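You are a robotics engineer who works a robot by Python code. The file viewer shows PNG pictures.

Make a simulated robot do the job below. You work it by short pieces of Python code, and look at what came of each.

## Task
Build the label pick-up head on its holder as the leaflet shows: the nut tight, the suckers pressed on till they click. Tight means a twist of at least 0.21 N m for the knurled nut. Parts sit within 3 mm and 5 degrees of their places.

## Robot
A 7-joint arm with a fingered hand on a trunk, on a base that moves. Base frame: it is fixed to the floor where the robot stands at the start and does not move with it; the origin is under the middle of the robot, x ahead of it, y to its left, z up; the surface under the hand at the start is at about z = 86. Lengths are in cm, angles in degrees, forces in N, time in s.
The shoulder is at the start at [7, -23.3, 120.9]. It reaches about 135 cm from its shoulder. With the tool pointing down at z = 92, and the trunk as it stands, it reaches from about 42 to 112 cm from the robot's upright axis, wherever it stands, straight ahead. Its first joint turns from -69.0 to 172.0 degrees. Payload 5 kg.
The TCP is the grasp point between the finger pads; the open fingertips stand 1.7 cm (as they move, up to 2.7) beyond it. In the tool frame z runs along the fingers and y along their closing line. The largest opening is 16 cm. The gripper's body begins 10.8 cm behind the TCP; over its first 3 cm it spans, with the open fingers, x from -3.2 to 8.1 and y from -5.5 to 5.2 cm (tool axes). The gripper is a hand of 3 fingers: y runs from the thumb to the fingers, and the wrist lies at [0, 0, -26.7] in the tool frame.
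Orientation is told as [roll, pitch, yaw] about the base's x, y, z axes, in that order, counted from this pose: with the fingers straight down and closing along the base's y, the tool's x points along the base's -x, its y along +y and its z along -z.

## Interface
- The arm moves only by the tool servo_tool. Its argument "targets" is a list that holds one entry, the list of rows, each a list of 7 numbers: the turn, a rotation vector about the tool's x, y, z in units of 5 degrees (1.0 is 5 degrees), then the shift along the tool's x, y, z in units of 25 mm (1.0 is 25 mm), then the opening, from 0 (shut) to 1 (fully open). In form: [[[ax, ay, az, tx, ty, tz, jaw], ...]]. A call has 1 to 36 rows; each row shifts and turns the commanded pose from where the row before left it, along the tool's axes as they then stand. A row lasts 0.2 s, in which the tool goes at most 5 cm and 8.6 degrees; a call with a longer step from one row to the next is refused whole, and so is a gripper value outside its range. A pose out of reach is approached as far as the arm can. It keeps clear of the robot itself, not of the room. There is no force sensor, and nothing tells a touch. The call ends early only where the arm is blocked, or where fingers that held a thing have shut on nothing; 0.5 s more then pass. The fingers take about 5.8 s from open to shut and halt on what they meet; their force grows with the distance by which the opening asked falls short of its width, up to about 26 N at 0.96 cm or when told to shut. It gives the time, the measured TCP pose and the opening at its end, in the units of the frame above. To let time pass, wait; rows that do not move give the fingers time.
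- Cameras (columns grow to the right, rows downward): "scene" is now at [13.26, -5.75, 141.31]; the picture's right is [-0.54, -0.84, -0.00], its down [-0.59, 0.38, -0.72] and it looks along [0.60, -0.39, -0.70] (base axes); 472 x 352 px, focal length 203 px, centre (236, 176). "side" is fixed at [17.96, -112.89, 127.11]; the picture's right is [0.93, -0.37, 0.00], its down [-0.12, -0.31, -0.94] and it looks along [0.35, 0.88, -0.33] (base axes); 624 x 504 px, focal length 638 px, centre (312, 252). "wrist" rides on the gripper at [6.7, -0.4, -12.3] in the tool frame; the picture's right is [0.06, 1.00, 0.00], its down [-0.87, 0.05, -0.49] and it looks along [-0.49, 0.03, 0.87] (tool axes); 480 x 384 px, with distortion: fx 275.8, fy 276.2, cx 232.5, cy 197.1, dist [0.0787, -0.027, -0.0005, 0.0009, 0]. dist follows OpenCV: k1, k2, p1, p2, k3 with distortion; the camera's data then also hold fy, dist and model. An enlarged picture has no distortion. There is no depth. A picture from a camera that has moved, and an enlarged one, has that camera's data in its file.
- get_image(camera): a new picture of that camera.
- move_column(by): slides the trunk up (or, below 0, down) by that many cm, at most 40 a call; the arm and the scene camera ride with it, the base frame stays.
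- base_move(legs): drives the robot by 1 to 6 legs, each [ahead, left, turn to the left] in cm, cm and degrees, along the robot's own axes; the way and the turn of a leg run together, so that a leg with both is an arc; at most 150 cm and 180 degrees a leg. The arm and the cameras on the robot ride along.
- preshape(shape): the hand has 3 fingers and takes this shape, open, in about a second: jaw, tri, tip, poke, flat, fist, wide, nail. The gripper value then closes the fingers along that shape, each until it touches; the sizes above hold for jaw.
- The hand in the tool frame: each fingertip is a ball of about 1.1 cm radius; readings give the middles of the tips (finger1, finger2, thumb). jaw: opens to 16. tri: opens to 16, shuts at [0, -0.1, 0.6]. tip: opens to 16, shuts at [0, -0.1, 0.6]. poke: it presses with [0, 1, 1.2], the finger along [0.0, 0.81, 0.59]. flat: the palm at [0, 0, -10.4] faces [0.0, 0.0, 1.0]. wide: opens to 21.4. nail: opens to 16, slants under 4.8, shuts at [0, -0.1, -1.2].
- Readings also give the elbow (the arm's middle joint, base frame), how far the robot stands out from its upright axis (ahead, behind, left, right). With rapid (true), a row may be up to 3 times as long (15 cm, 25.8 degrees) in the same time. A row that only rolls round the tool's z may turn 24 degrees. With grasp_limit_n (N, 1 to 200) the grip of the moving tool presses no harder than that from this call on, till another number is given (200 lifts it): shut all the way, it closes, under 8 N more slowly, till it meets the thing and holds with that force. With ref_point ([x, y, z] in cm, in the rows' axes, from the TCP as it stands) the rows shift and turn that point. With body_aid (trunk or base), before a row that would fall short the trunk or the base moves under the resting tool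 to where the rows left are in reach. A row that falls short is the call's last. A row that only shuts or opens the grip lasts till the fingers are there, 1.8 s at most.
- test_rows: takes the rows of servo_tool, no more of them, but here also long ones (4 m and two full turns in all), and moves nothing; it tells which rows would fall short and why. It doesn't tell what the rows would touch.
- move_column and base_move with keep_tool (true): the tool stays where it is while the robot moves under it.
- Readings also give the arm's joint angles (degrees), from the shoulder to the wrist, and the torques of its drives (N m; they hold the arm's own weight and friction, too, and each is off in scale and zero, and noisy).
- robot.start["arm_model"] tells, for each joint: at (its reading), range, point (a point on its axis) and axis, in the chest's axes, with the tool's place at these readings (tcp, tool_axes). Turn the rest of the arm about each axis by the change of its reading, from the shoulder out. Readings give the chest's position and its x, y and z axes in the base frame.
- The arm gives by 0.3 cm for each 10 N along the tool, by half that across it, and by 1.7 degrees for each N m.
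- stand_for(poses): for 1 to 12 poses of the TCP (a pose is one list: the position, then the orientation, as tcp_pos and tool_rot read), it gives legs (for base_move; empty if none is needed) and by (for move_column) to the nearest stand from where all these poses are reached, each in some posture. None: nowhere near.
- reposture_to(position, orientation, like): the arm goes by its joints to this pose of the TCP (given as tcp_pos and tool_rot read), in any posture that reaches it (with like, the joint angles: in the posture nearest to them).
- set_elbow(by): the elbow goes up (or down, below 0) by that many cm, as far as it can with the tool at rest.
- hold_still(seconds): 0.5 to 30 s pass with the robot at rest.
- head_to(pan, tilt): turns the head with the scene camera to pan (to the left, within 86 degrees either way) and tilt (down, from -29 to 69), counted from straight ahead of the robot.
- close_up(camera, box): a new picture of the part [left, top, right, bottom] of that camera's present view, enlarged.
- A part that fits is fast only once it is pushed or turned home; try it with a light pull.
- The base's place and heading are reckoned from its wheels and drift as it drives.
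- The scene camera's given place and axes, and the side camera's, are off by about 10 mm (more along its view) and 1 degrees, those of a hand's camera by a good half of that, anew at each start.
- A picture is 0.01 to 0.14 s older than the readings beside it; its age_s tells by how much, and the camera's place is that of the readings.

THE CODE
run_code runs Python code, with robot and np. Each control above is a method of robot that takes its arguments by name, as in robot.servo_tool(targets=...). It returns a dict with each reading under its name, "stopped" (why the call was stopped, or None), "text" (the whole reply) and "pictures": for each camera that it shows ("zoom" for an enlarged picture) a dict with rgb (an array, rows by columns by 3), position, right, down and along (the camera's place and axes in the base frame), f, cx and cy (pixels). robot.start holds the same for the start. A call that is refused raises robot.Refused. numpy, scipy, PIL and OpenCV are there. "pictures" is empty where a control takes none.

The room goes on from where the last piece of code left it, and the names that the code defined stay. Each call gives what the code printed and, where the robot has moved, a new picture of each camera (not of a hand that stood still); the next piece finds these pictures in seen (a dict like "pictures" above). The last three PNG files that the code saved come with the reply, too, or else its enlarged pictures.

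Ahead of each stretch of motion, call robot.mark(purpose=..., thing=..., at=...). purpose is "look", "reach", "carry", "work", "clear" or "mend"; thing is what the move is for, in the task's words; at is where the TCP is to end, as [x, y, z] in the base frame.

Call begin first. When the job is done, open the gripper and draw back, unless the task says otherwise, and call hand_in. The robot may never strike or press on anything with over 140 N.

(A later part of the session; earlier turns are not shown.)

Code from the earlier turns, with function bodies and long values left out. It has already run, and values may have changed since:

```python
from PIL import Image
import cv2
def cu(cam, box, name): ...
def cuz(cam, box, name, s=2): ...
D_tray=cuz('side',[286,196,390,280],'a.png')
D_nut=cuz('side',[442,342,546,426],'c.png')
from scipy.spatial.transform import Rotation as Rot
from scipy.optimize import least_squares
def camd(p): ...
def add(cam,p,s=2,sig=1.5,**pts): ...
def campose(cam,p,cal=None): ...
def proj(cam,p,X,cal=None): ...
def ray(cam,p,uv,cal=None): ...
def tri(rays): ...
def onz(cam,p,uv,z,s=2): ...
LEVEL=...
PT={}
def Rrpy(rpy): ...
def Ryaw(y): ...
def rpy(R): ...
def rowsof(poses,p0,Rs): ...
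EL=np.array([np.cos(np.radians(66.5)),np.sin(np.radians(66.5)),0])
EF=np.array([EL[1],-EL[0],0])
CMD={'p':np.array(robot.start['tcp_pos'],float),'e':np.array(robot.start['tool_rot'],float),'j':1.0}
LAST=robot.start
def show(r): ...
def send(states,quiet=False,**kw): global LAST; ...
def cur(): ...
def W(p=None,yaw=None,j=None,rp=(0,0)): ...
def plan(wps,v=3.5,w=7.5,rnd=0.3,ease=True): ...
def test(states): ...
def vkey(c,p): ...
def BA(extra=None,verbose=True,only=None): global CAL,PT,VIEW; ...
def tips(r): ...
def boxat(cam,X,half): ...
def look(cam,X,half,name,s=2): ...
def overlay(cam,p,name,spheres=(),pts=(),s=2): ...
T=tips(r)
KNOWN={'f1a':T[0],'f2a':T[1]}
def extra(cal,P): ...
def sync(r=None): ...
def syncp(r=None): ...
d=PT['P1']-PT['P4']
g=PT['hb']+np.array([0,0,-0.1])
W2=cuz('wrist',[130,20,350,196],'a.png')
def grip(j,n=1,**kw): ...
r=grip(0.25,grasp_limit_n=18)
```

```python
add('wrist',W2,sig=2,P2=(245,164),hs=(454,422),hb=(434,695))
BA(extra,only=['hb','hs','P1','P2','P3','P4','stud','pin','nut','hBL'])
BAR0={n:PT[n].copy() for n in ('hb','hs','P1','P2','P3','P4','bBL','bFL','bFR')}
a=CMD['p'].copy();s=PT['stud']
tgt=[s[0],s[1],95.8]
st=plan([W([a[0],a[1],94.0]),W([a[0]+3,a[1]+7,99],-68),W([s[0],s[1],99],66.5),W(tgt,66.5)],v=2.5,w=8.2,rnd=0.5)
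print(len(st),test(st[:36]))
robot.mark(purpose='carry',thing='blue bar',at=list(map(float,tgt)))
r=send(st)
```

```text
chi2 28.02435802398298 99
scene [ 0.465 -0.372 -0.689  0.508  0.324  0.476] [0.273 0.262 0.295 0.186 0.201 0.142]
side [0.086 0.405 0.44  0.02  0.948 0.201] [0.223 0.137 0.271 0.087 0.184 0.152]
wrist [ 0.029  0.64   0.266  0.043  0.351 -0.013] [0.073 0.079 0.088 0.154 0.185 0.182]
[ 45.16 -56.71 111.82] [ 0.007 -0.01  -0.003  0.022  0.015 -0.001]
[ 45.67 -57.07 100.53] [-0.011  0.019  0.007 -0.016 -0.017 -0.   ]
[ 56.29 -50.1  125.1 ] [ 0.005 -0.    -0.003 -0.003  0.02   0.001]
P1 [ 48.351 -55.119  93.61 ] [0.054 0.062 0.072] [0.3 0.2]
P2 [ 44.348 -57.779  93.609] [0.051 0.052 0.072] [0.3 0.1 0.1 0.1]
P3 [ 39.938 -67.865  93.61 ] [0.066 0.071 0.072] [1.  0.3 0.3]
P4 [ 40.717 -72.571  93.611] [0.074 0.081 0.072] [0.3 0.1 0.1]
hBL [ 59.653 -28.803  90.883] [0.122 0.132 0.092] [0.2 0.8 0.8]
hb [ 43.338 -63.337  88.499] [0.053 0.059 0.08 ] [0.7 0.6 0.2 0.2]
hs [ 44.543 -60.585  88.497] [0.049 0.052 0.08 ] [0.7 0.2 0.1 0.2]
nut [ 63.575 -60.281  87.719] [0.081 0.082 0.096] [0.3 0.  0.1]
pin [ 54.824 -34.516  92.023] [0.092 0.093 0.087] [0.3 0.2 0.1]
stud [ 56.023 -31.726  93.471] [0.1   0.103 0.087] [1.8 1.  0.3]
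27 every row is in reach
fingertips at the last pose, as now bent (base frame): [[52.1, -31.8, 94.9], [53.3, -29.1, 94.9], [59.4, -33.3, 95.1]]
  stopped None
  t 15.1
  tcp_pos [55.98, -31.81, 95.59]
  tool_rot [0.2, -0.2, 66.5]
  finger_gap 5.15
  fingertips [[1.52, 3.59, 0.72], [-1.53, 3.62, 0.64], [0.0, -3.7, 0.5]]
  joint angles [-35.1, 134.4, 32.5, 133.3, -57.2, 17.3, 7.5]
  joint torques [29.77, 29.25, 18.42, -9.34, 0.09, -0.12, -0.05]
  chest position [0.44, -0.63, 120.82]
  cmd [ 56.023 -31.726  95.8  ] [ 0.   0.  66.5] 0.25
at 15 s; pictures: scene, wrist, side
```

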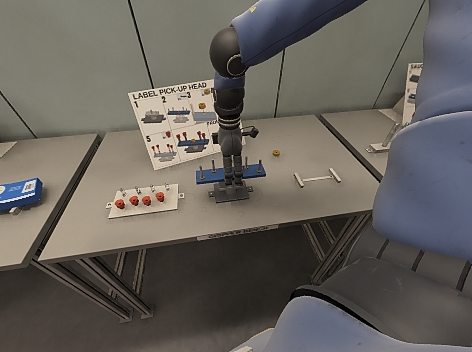

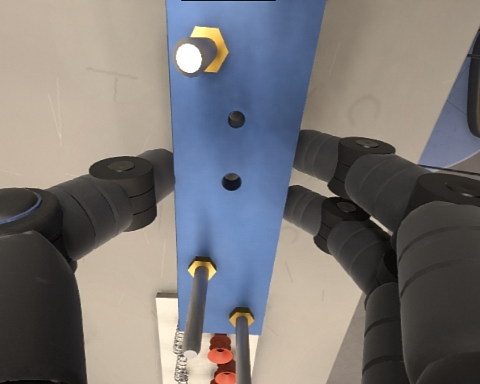

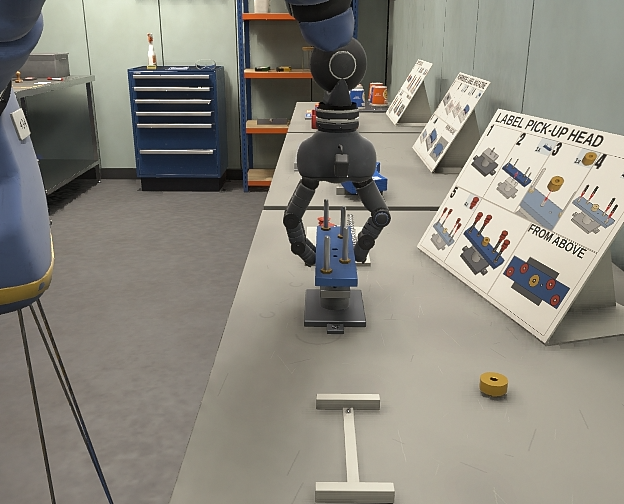

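```python
Rz=Rot.from_euler('z',180,degrees=True).as_matrix()
pred={n:np.array(r['tcp_pos'])+[0,0,.3]+Rz@(BAR0[n]-BAR0['hb']) for n in BAR0}
D3=cuz('side',[276,194,396,291],'a.png')
S3=cuz('scene',[188,145,272,208],'b.png')
W3=cuz('wrist',[130,20,350,196],'c.png')
for n in pred: print(n,2*proj('side',D3,pred[n]),2*proj('scene',S3,pred[n]))
for n in ('scL','scR'): print(n,2*proj('scene',S3,PT[n]))
```

```text
hb [613.26  568.491] [478.096 304.21 ]
hs [617.632 639.378] [576.566 292.698]
P1 [531.477 430.86 ] [811.193 163.96 ]
P2 [725.965 338.485] [653.978 123.49 ]
P3 [698.595 120.299] [276.658 164.673]
P4 [520.436  51.084] [139.634 239.271]
bBL [411.145 863.27 ] [873.333 321.853]
bFL [853.749 866.685] [825.228 202.829]
bFR [772.053 333.875] [ 88.892 287.76 ]
scL [262.301 537.441]
scR [697.146 480.725]
at 15 s; pictures: a.png, b.png, c.png
```

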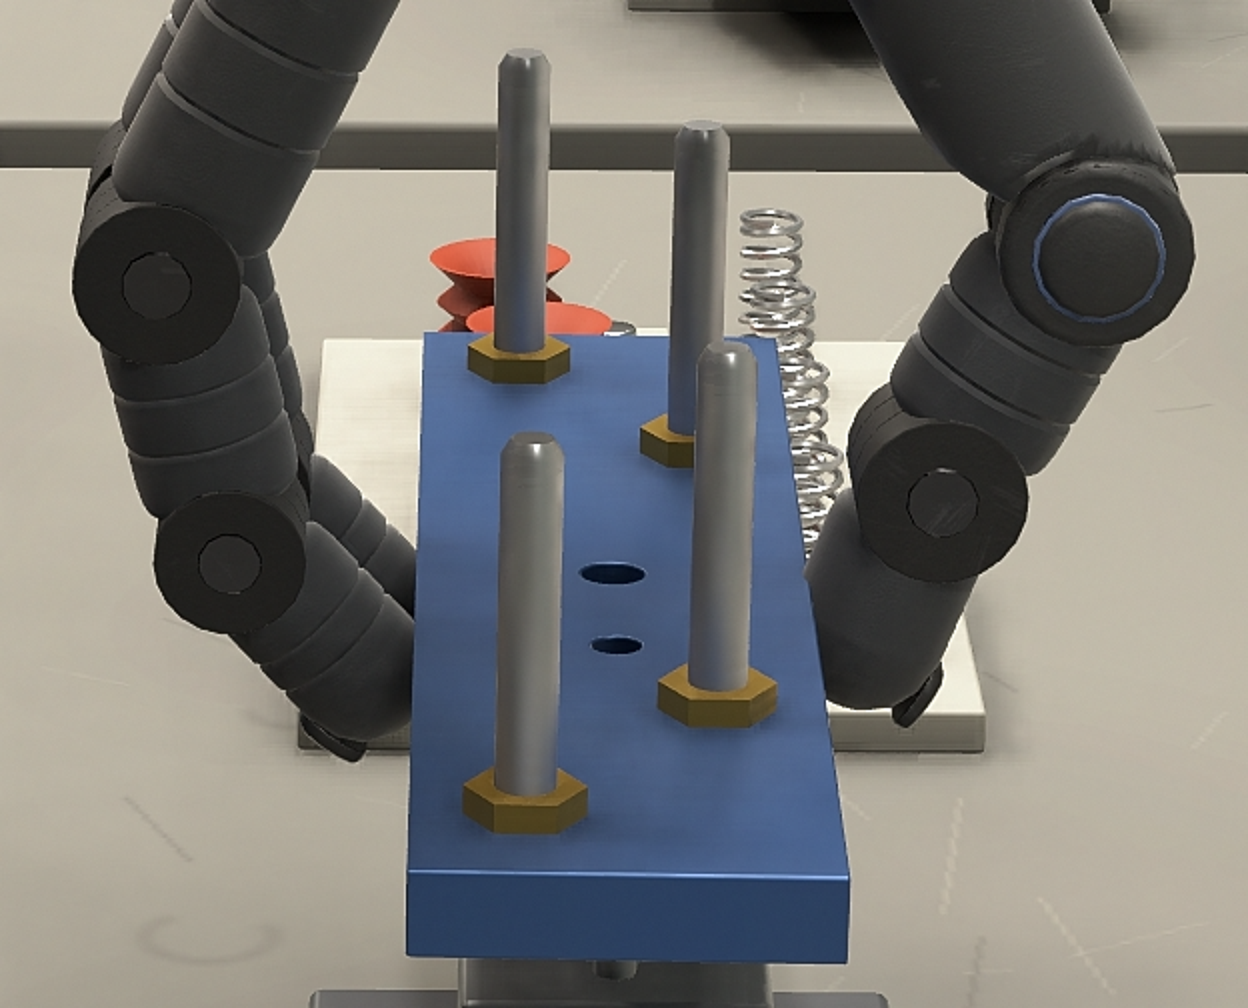

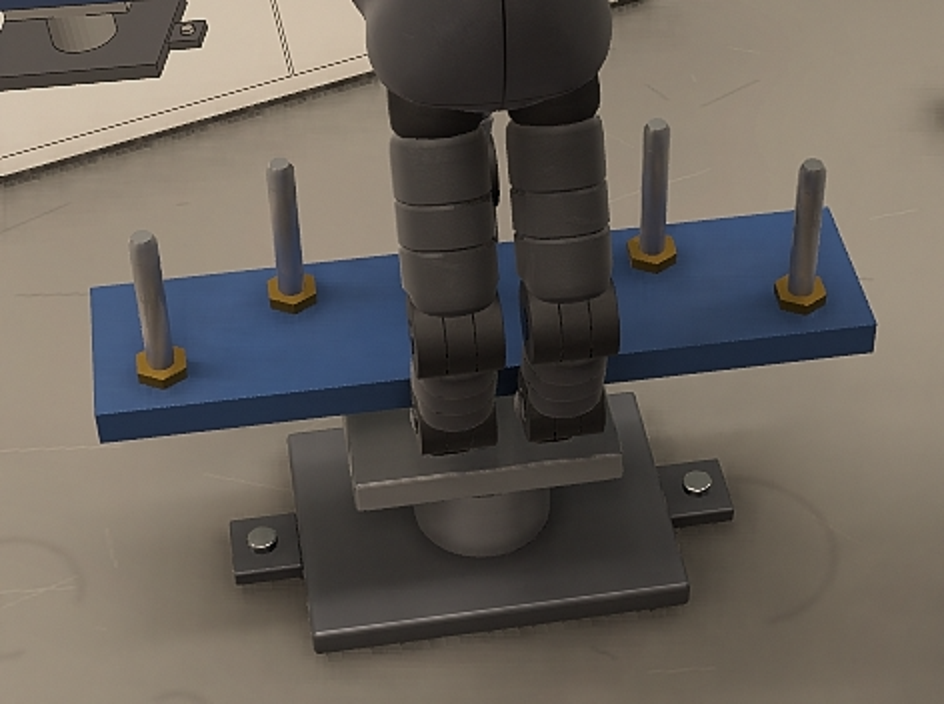

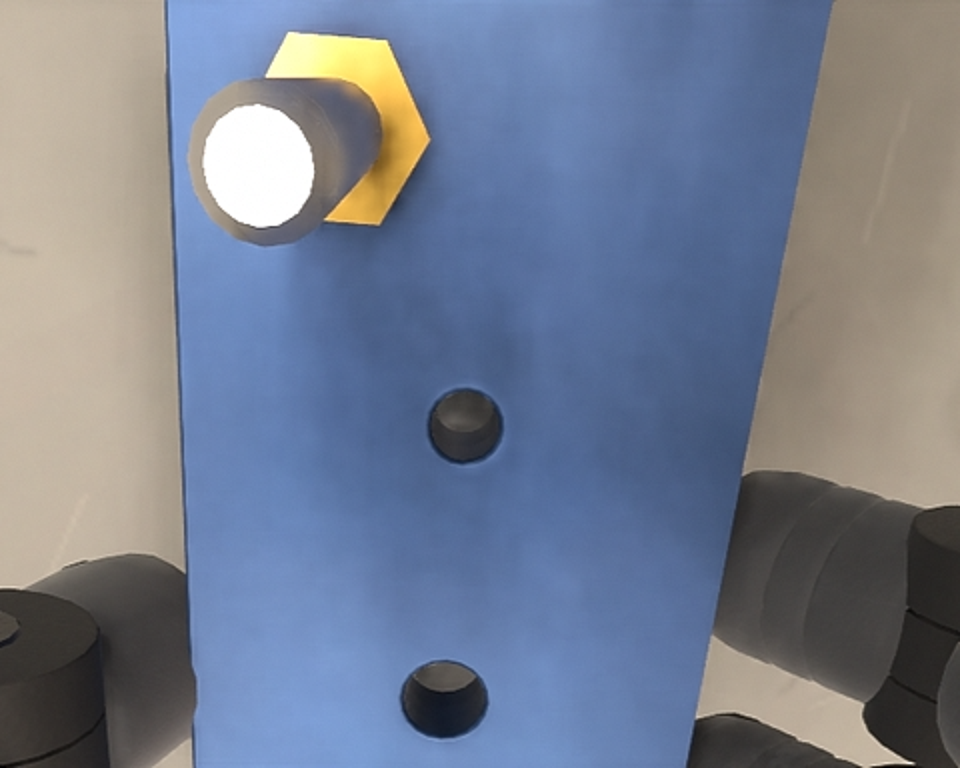

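```python
def fitrigid(model,obs,x0,Rb):
    def res(x):
        R=Rot.from_rotvec(np.radians(x[3:])).as_matrix()@Rb
        return np.concatenate([2*proj(c,p,x[:3]+R@model[n])-np.array(uv) for c,p,n,uv in obs])
    s=least_squares(res,np.r_[x0,0,0,0]);print('rms',np.sqrt(np.mean(s.fun**2)));return s.x
BM={n:BAR0[n]-BAR0['hb'] for n in BAR0}
ob=[('side',D3,n,uv) for n,uv in dict(hb=(612,573),hs=(616.5,645),P1=(533,438),P2=(727,343),P3=(702,125),P4=(524,53),bBL=(408,872),bFL=(850,878),bFR=(775,337)).items()]
ob+=[('scene',S3,n,np.array(uv)-[0,.5]) for n,uv in dict(P1=(812,163),P2=(656.5,123),P3=(279,163),P4=(142,237),bBL=(876,323),bFL=(828,205),bFR=(90,288)).items()]
x=fitrigid(BM,ob,pred['hb'],Rz);print(x)
Rb=Rot.from_rotvec(np.radians(x[3:])).as_matrix()
bot=x[:3]+Rb@[0,0,-1.2];d=PT['stud']-bot;print(bot,d@EL,d@EF,d[2],'tilt about EL,EF',x[3:]@EL,x[3:]@EF)
d=Rb@Rz@(BM['P4']-BM['P1']);print(np.degrees(np.arctan2(d[1],d[0])))
for a,b in (('scL','scR'),('stud','pin'),('tBL','tBR'),('tFL','tFR')):
    d=PT[a]-PT[b];print(np.degrees(np.arctan2(d[1],d[0])),np.linalg.norm(d[:2]))
print((PT['scL']+PT['scR'])/2,np.mean([PT[n] for n in ('hBL','hBR','hFL','hFR')],0),PT['stud'],PT['pin']+3*EL)
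```

```text
rms 1.2211116968339122
[ 55.949 -31.872  95.848   0.367   0.344  -0.157]
[ 55.942 -31.864  94.648] 0.15902407043110026 0.01910079471666754 -1.1771240463874193 tilt about EL,EF 0.4624010080452187 0.1995644063706729
66.21676275854738
66.53115491941001 14.421700110953084
66.75196092459355 3.0367393532938944
66.38258397754562 22.008959716814125
66.37997645141448 22.09283259809066
[ 56.015 -31.751  86.783] [ 56.024 -31.765  90.883] [ 56.023 -31.726  93.471] [ 56.021 -31.765  92.023]
at 15 s; pictures: none, as the robot has not moved
```

```python
a=CMD['p']+0.135*EL+0.025*EF
rp=(-0.35,-0.3)
robot.mark(purpose='carry',thing='blue bar',at=[56.05,-31.7,91.8])
z0=r['tcp_pos'][2]
st=plan([W(a+[0,0,-0.7],66.7,rp=rp),W(a+[0,0,-1.9],66.7,rp=rp)],v=0.45)
r=send(st)
W4=cuz('wrist',[130,20,350,196],'c.png')
S4=cuz('scene',[188,145,272,208],'b.png')
```

```text
stopped None
  t 16.8
  tcp_pos [56.14, -31.82, 93.7]
  tool_rot [-0.3, -0.1, 66.6]
  finger_gap 5.15
  fingertips [[1.52, 3.59, 0.72], [-1.53, 3.62, 0.64], [0.0, -3.7, 0.5]]
  joint angles [-37.1, 134.8, 32.1, 133.4, -56.1, 14.8, 7.9]
  joint torques [30.96, 28.17, 18.84, -8.45, 0.03, -0.03, -0.11]
  chest position [0.46, -0.63, 120.82]
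  cmd [ 56.1   -31.612  93.9  ] [-0.35 -0.3  66.7 ] 0.25
at 17 s; pictures: scene, wrist, side, c.png, b.png
```

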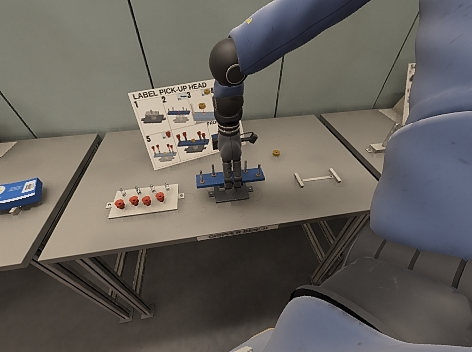

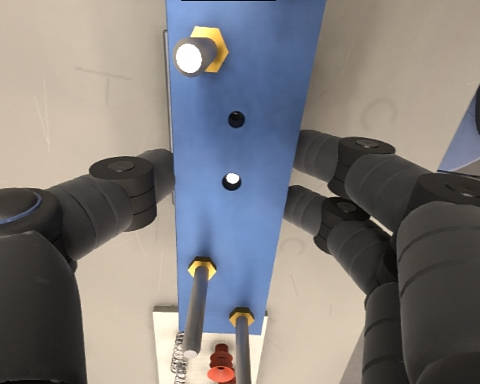

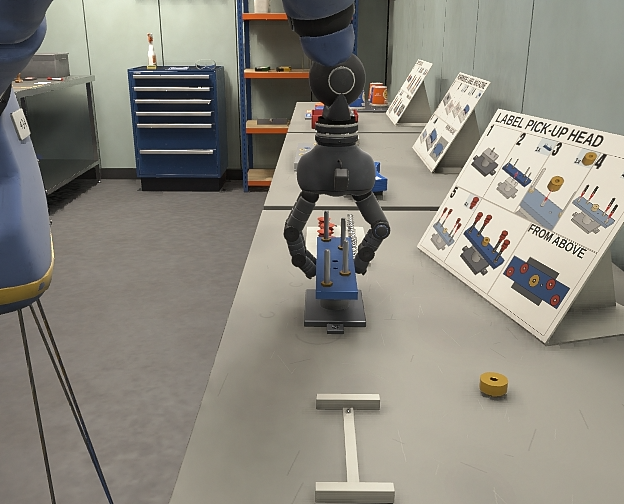

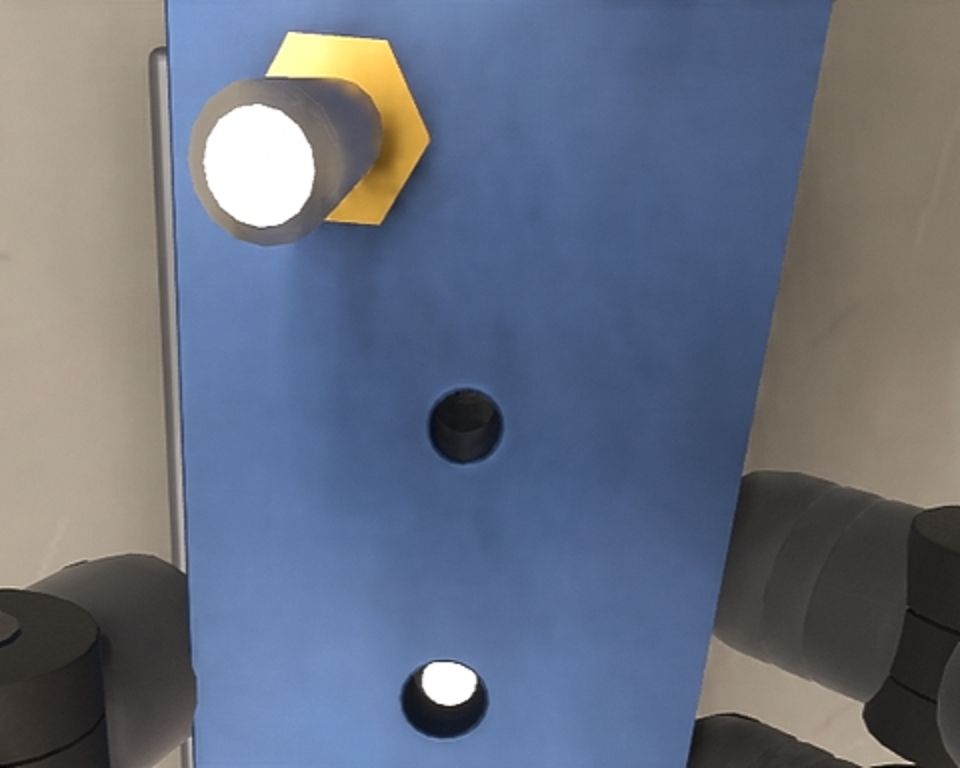

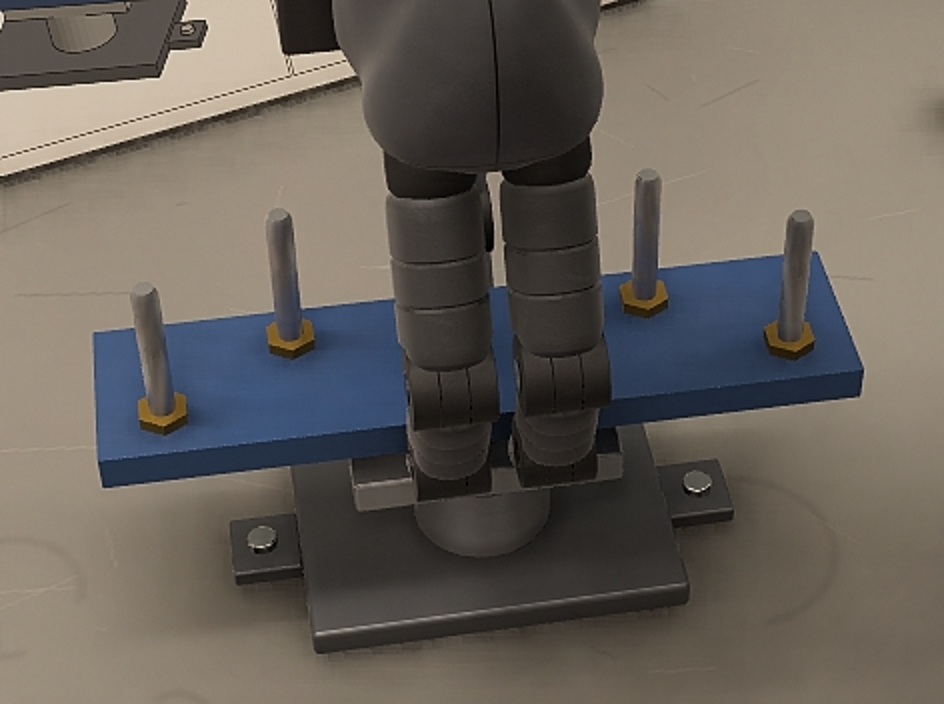

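```python
a=CMD['p']-0.04*EF
r=send(plan([W(a+[0,0,-2.1],66.7,rp=rp)],v=0.45))
W5=cuz('wrist',[130,20,350,196],'c.png')
S5=cuz('scene',[188,145,272,208],'b.png')
D5=cuz('side',[276,214,396,311],'a.png')
```

```text
stopped None
  t 18.3
  tcp_pos [55.97, -31.77, 91.77]
  tool_rot [-0.3, -0.2, 66.6]
  finger_gap 5.15
  fingertips [[1.52, 3.59, 0.72], [-1.53, 3.62, 0.64], [0.0, -3.7, 0.5]]
  joint angles [-39.0, 134.9, 31.5, 133.5, -55.1, 12.6, 8.0]
  joint torques [27.65, 27.26, 15.68, -5.77, 0.26, 0.53, -0.09]
  chest position [0.42, -0.62, 120.83]
  cmd [ 56.063 -31.596  91.8  ] [-0.35 -0.3  66.7 ] 0.25
at 18 s; pictures: scene, wrist, side, c.png, b.png, a.png
```

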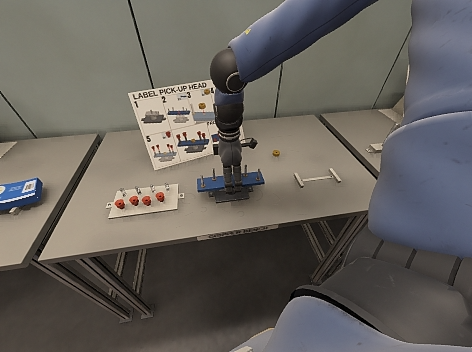

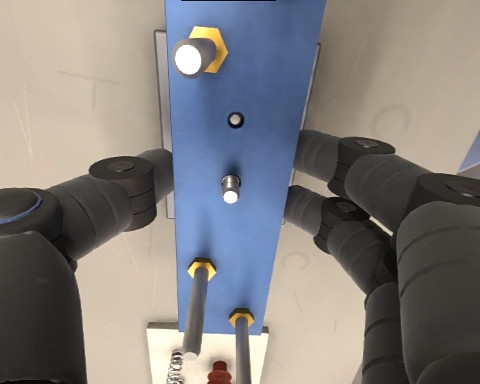

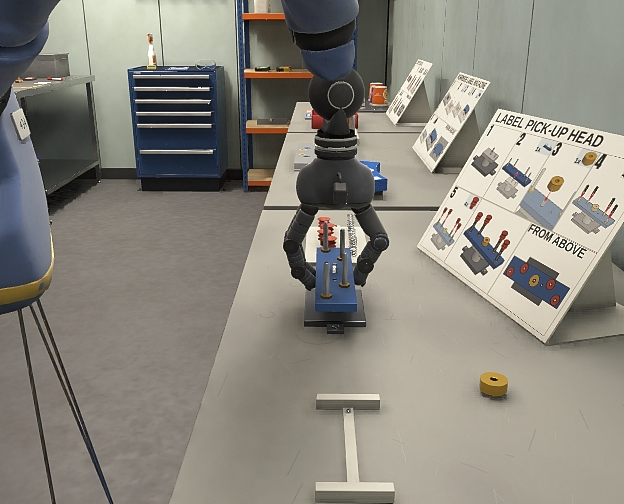

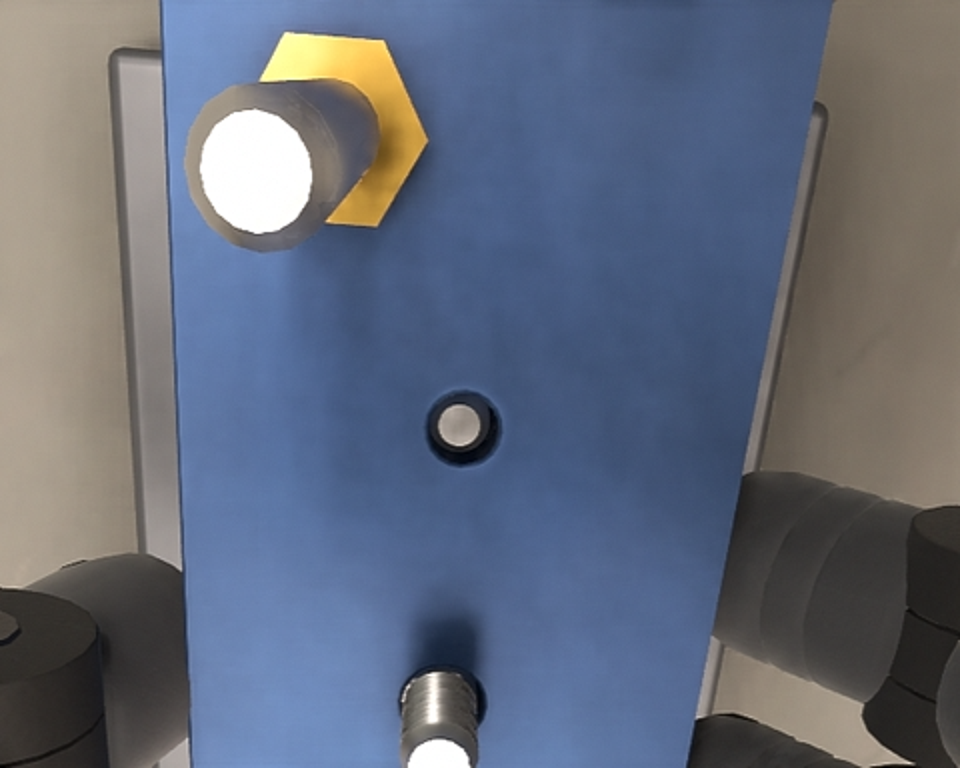

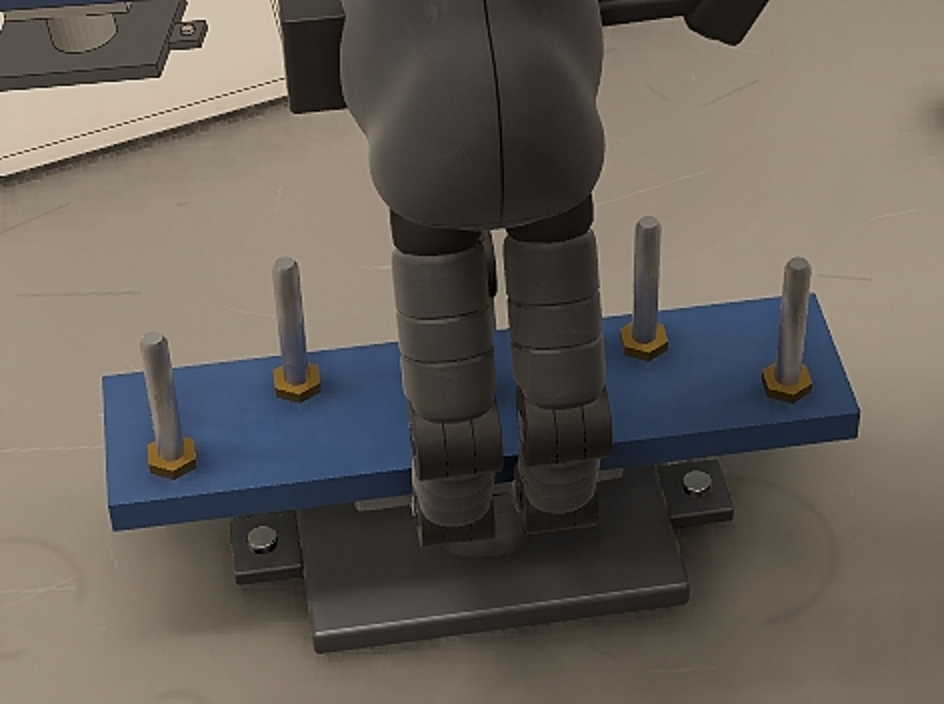

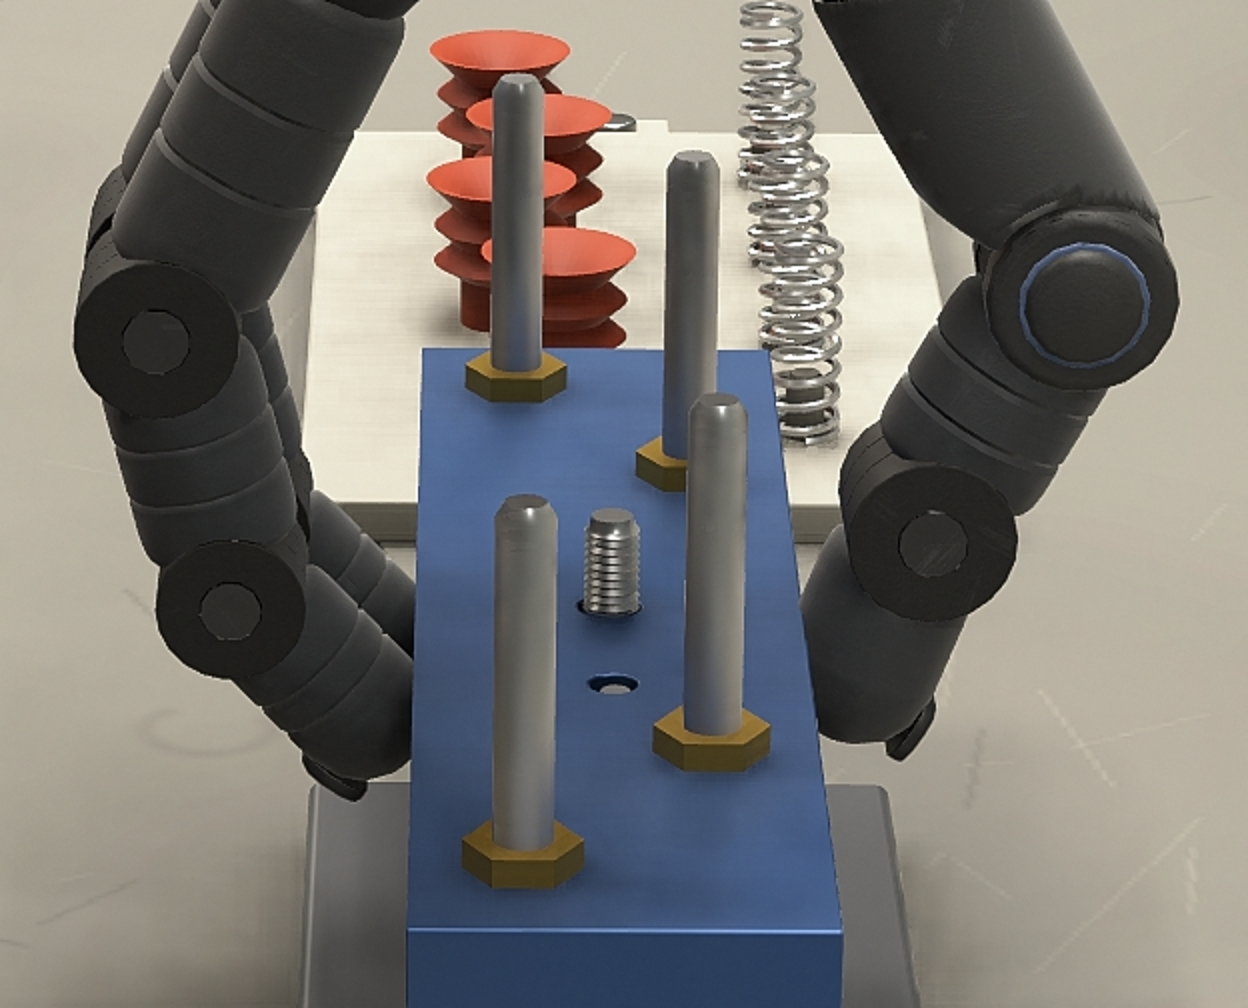

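```python
add('wrist',W5,sig=2.5,pin=(459.5,425))
robot.mark(purpose='clear',thing='blue bar',at=[56.0,-31.7,100.5])
r=grip(0.41,quiet=True)
a=CMD['p'].copy();n=PT['nut']
tgt=n+0.26*EF;tgt[2]=90.3
robot.mark(purpose='reach',thing='knurled nut',at=list(map(float,tgt)))
st=plan([W([a[0],a[1],102.5],66.5),W([tgt[0]-1.5,tgt[1]+5,100],66.5,0.33),W(tgt,66.5,0.27)],v=3.0,rnd=0.45)
print(np.array(st)[:,[0,1,2,6]])
r=send(st)
```

```text
[[ 56.063 -31.596  92.747   0.41 ]
 [ 56.063 -31.596  94.642   0.41 ]
 [ 56.063 -31.596  97.484   0.41 ]
 [ 56.297 -32.487 100.084   0.407]
 [ 56.931 -34.898 101.354   0.399]
 [ 57.646 -37.622 101.68    0.39 ]
 [ 58.368 -40.367 101.566   0.381]
 [ 59.087 -43.103 101.291   0.371]
 [ 59.805 -45.838 101.003   0.362]
 [ 60.522 -48.559 100.615   0.352]
 [ 61.233 -51.239  99.995   0.342]
 [ 61.925 -53.816  99.03    0.33 ]
 [ 62.558 -56.128  97.523   0.316]
 [ 63.04  -57.804  95.305   0.301]
 [ 63.427 -59.094  92.803   0.285]
 [ 63.685 -59.954  91.134   0.275]
 [ 63.814 -60.384  90.3     0.27 ]]
  stopped None
  t 23.4
  tcp_pos [63.67, -60.54, 90.09]
  tool_rot [0.2, 0.2, 66.5]
  finger_gap 4.36
  fingertips [[1.51, 3.21, 0.6], [-1.41, 3.22, 0.6], [-0.03, -3.31, 0.5]]
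  joint angles [-31.7, 121.0, 14.2, 108.4, -61.8, 17.8, -31.1]
  joint torques [26.98, 49.57, 20.44, -8.53, 0.0, 0.04, -0.05]
  chest position [0.32, -0.58, 120.81]
  cmd [ 63.814 -60.384  90.3  ] [ 0.   0.  66.5] 0.27
at 23 s; pictures: scene, wrist, side
```

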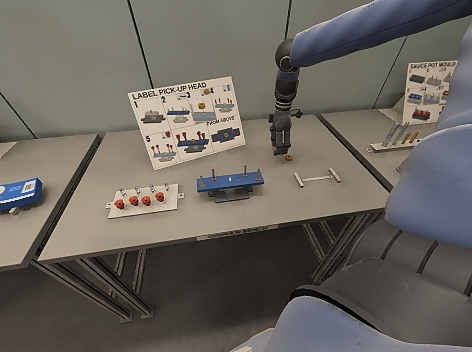

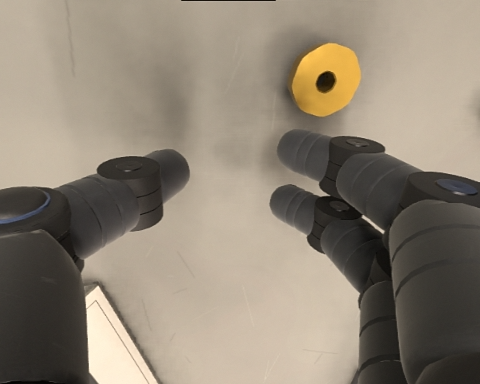

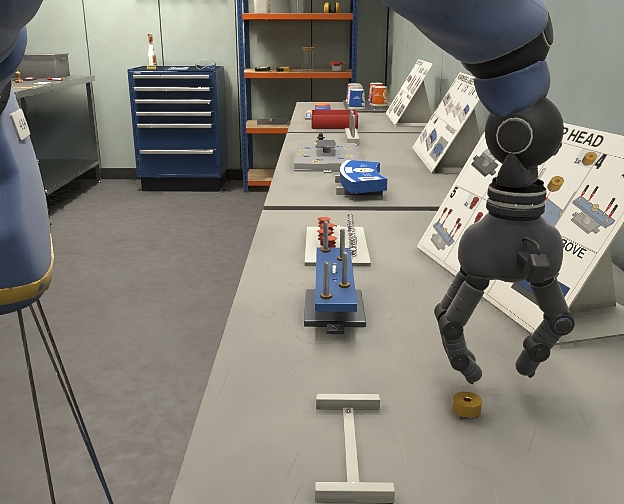

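```python
W6=cuz('wrist',[266,30,386,126],'a.png')
D6=cuz('side',[430,325,560,430],'b.png')
S6=cuz('scene',[190,140,300,222],'c.png')
```

```text
at 23 s; pictures: a.png, b.png, c.png
```

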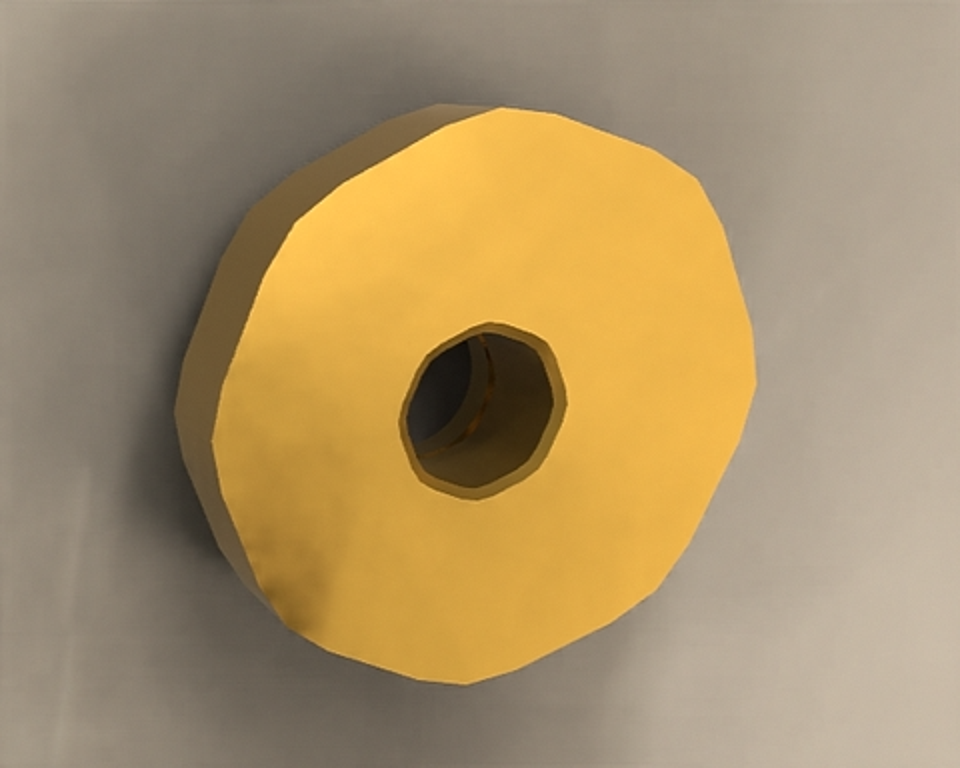

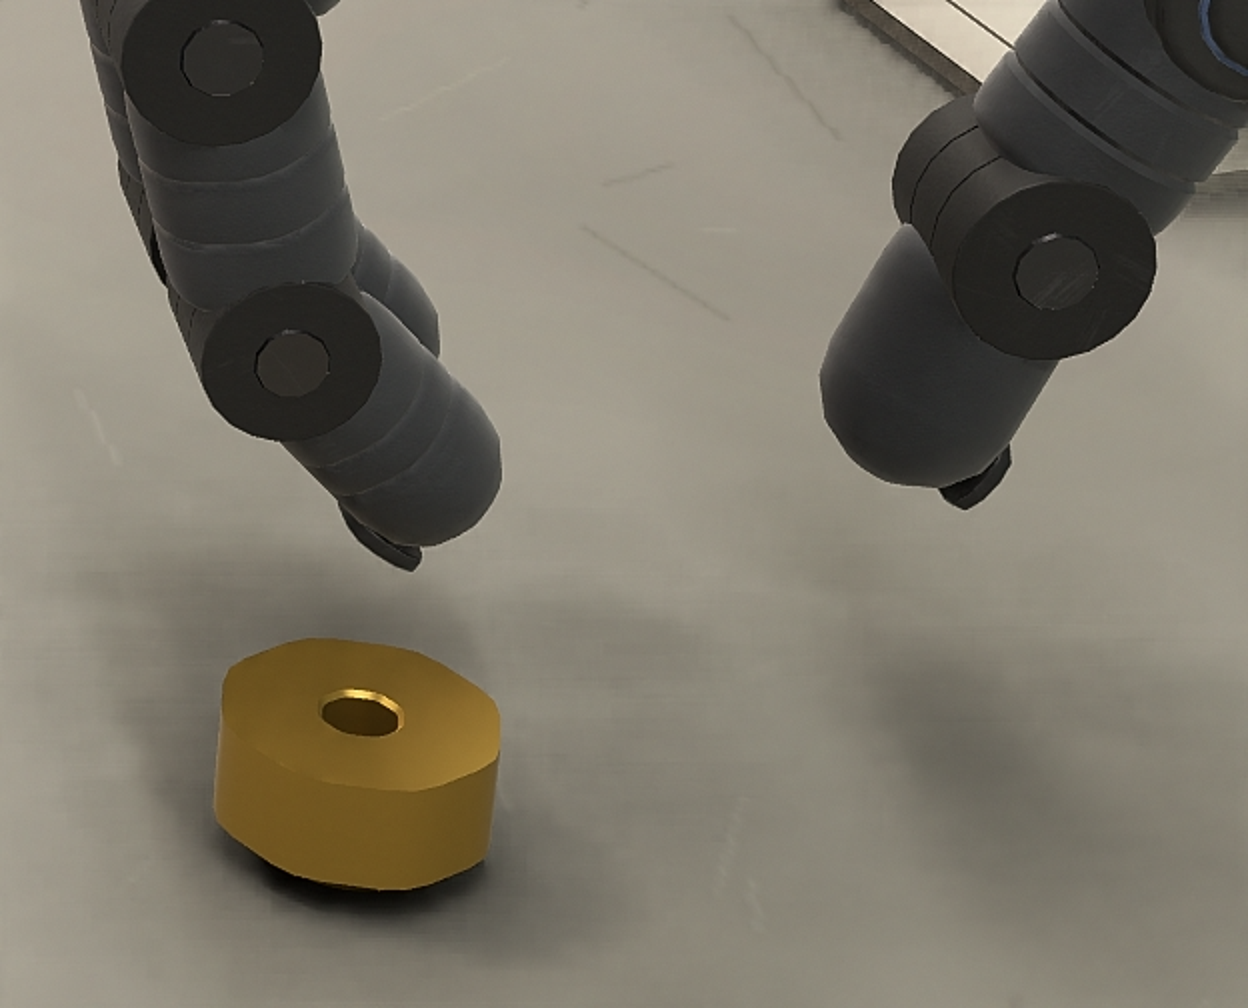

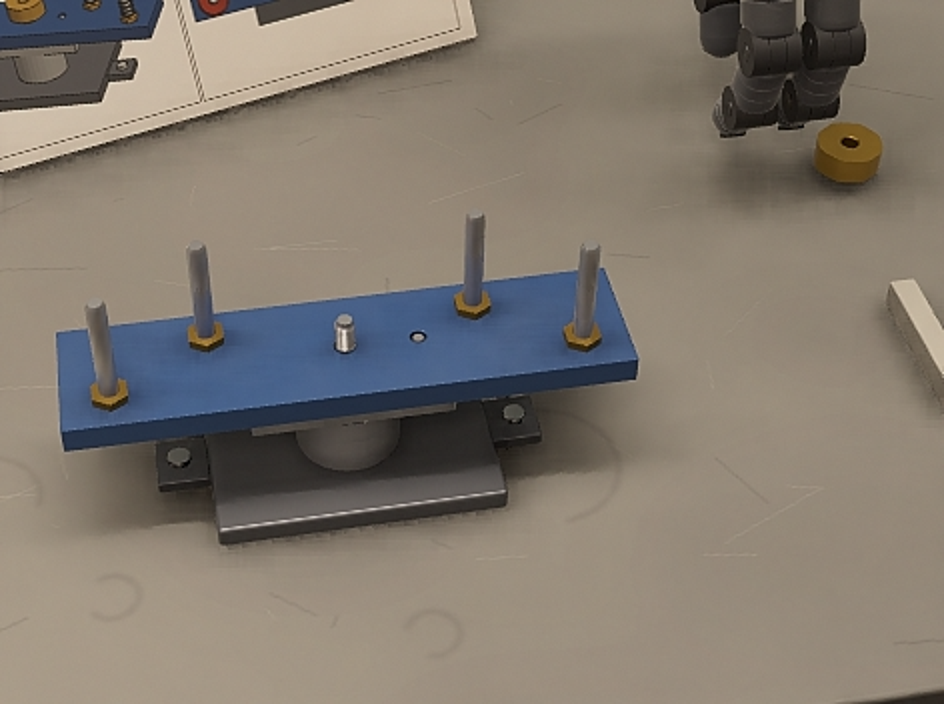

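```python
add('wrist',W6,sig=4,nut2=(484,412));add('side',D6,sig=2.5,nut2=(361.5,712));add('scene',S6,nut2=(850,142))
D7=cuz('side',[284,212,388,296],'a.png')
S7=cuz('scene',[192,155,270,213],'b.png')
LEVEL.append(['nut','nut2'])
BA(extra,only=['nut','nut2','stud','pin'])
n=PT['nut2']
for uv in [(501,108),(556,114),(652,149),(698,180),(752,328),(756,385),(690,543),(657,591),(467,685),(328,651),(287,627),(212,440),(295,221),(343,183),(615,622)]:
    print(round(np.linalg.norm(onz('wrist',W6,uv,n[2])-n),3),end=' ')
print()
print([round(np.linalg.norm(onz('wrist',W6,uv,n[2])-n),3) for uv in [(491,322),(567,402),(477,500),(400,422)]])
def zon(cam,p,uv,xy,s=2):
    o,d=ray(cam,p,np.array(uv)/s);t=(np.array(xy[:2])-o[:2])@d[:2]/(d[:2]@d[:2]);return (o+t*d)[2]
e=onz('side',D_nut,(712,530),n[2]);print('nut body bottom',zon('side',D_nut,(700,648),e))
print('table at tray',zon('side',D_tray,(224,841),PT['tFR']),zon('side',D_tray,(1015,845),PT['tBR']))
T=tips(r);overlay('side',D6,'c.png',[(T[0],1.05),(T[1],1.05),(T[2],1.15)],T)
print(T,zon('side',D6,(413,571),T[0]-0.4*EL),zon('side',D6,(965,509),T[2]-0.4*EL))
```

```text
chi2 31.171932575970818 106
scene [ 0.362 -0.383 -0.529  0.535  0.44   0.584] [0.225 0.245 0.224 0.18  0.17  0.101]
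side [-0.077  0.426  0.619  0.037  1.075  0.268] [0.178 0.133 0.183 0.083 0.131 0.139]
wrist [-0.016  0.628  0.282  0.074  0.279  0.118] [0.051 0.062 0.079 0.134 0.138 0.142]
[ 45.16 -56.71 111.82] [ 0.015 -0.006 -0.006  0.016  0.021 -0.003]
[ 45.67 -57.07 100.53] [-0.006  0.023  0.003 -0.025 -0.012  0.001]
[ 53.7  -38.07 104.1 ] [ 0.004 -0.007 -0.002  0.007  0.004  0.001]
[ 56.29 -50.1  125.1 ] [ 0.009 -0.007 -0.003  0.014  0.026  0.013]
[ 61.49 -66.67 102.5 ] [-0.022  0.005  0.01  -0.009 -0.025 -0.007]
nut [ 63.489 -60.309  87.766] [0.054 0.057 0.083] [0.4 0.4 0.2]
nut2 [ 57.986 -62.713  87.767] [0.041 0.044 0.083] [0.4 0.4 0.4]
pin [ 54.836 -34.562  92.047] [0.05  0.053 0.082] [0.3 0.2 0.1 0.1]
stud [ 56.039 -31.782  93.493] [0.059 0.065 0.083] [1.8 0.9 0.3]
1.651 1.627 1.637 1.676 1.65 1.68 1.645 1.678 1.646 1.595 1.621 1.614 1.635 1.602 1.644 
[np.float64(0.517), np.float64(0.542), np.float64(0.504), np.float64(0.468)]
nut body bottom 86.46906471371236
table at tray 85.98375964651905 85.96311116293217
[[ 60.121 -60.646  89.506]
 [ 61.277 -57.964  89.496]
 [ 66.715 -61.833  89.578]] 88.2285146398008 88.30955776878632
at 23 s; pictures: a.png, b.png, c.png
```

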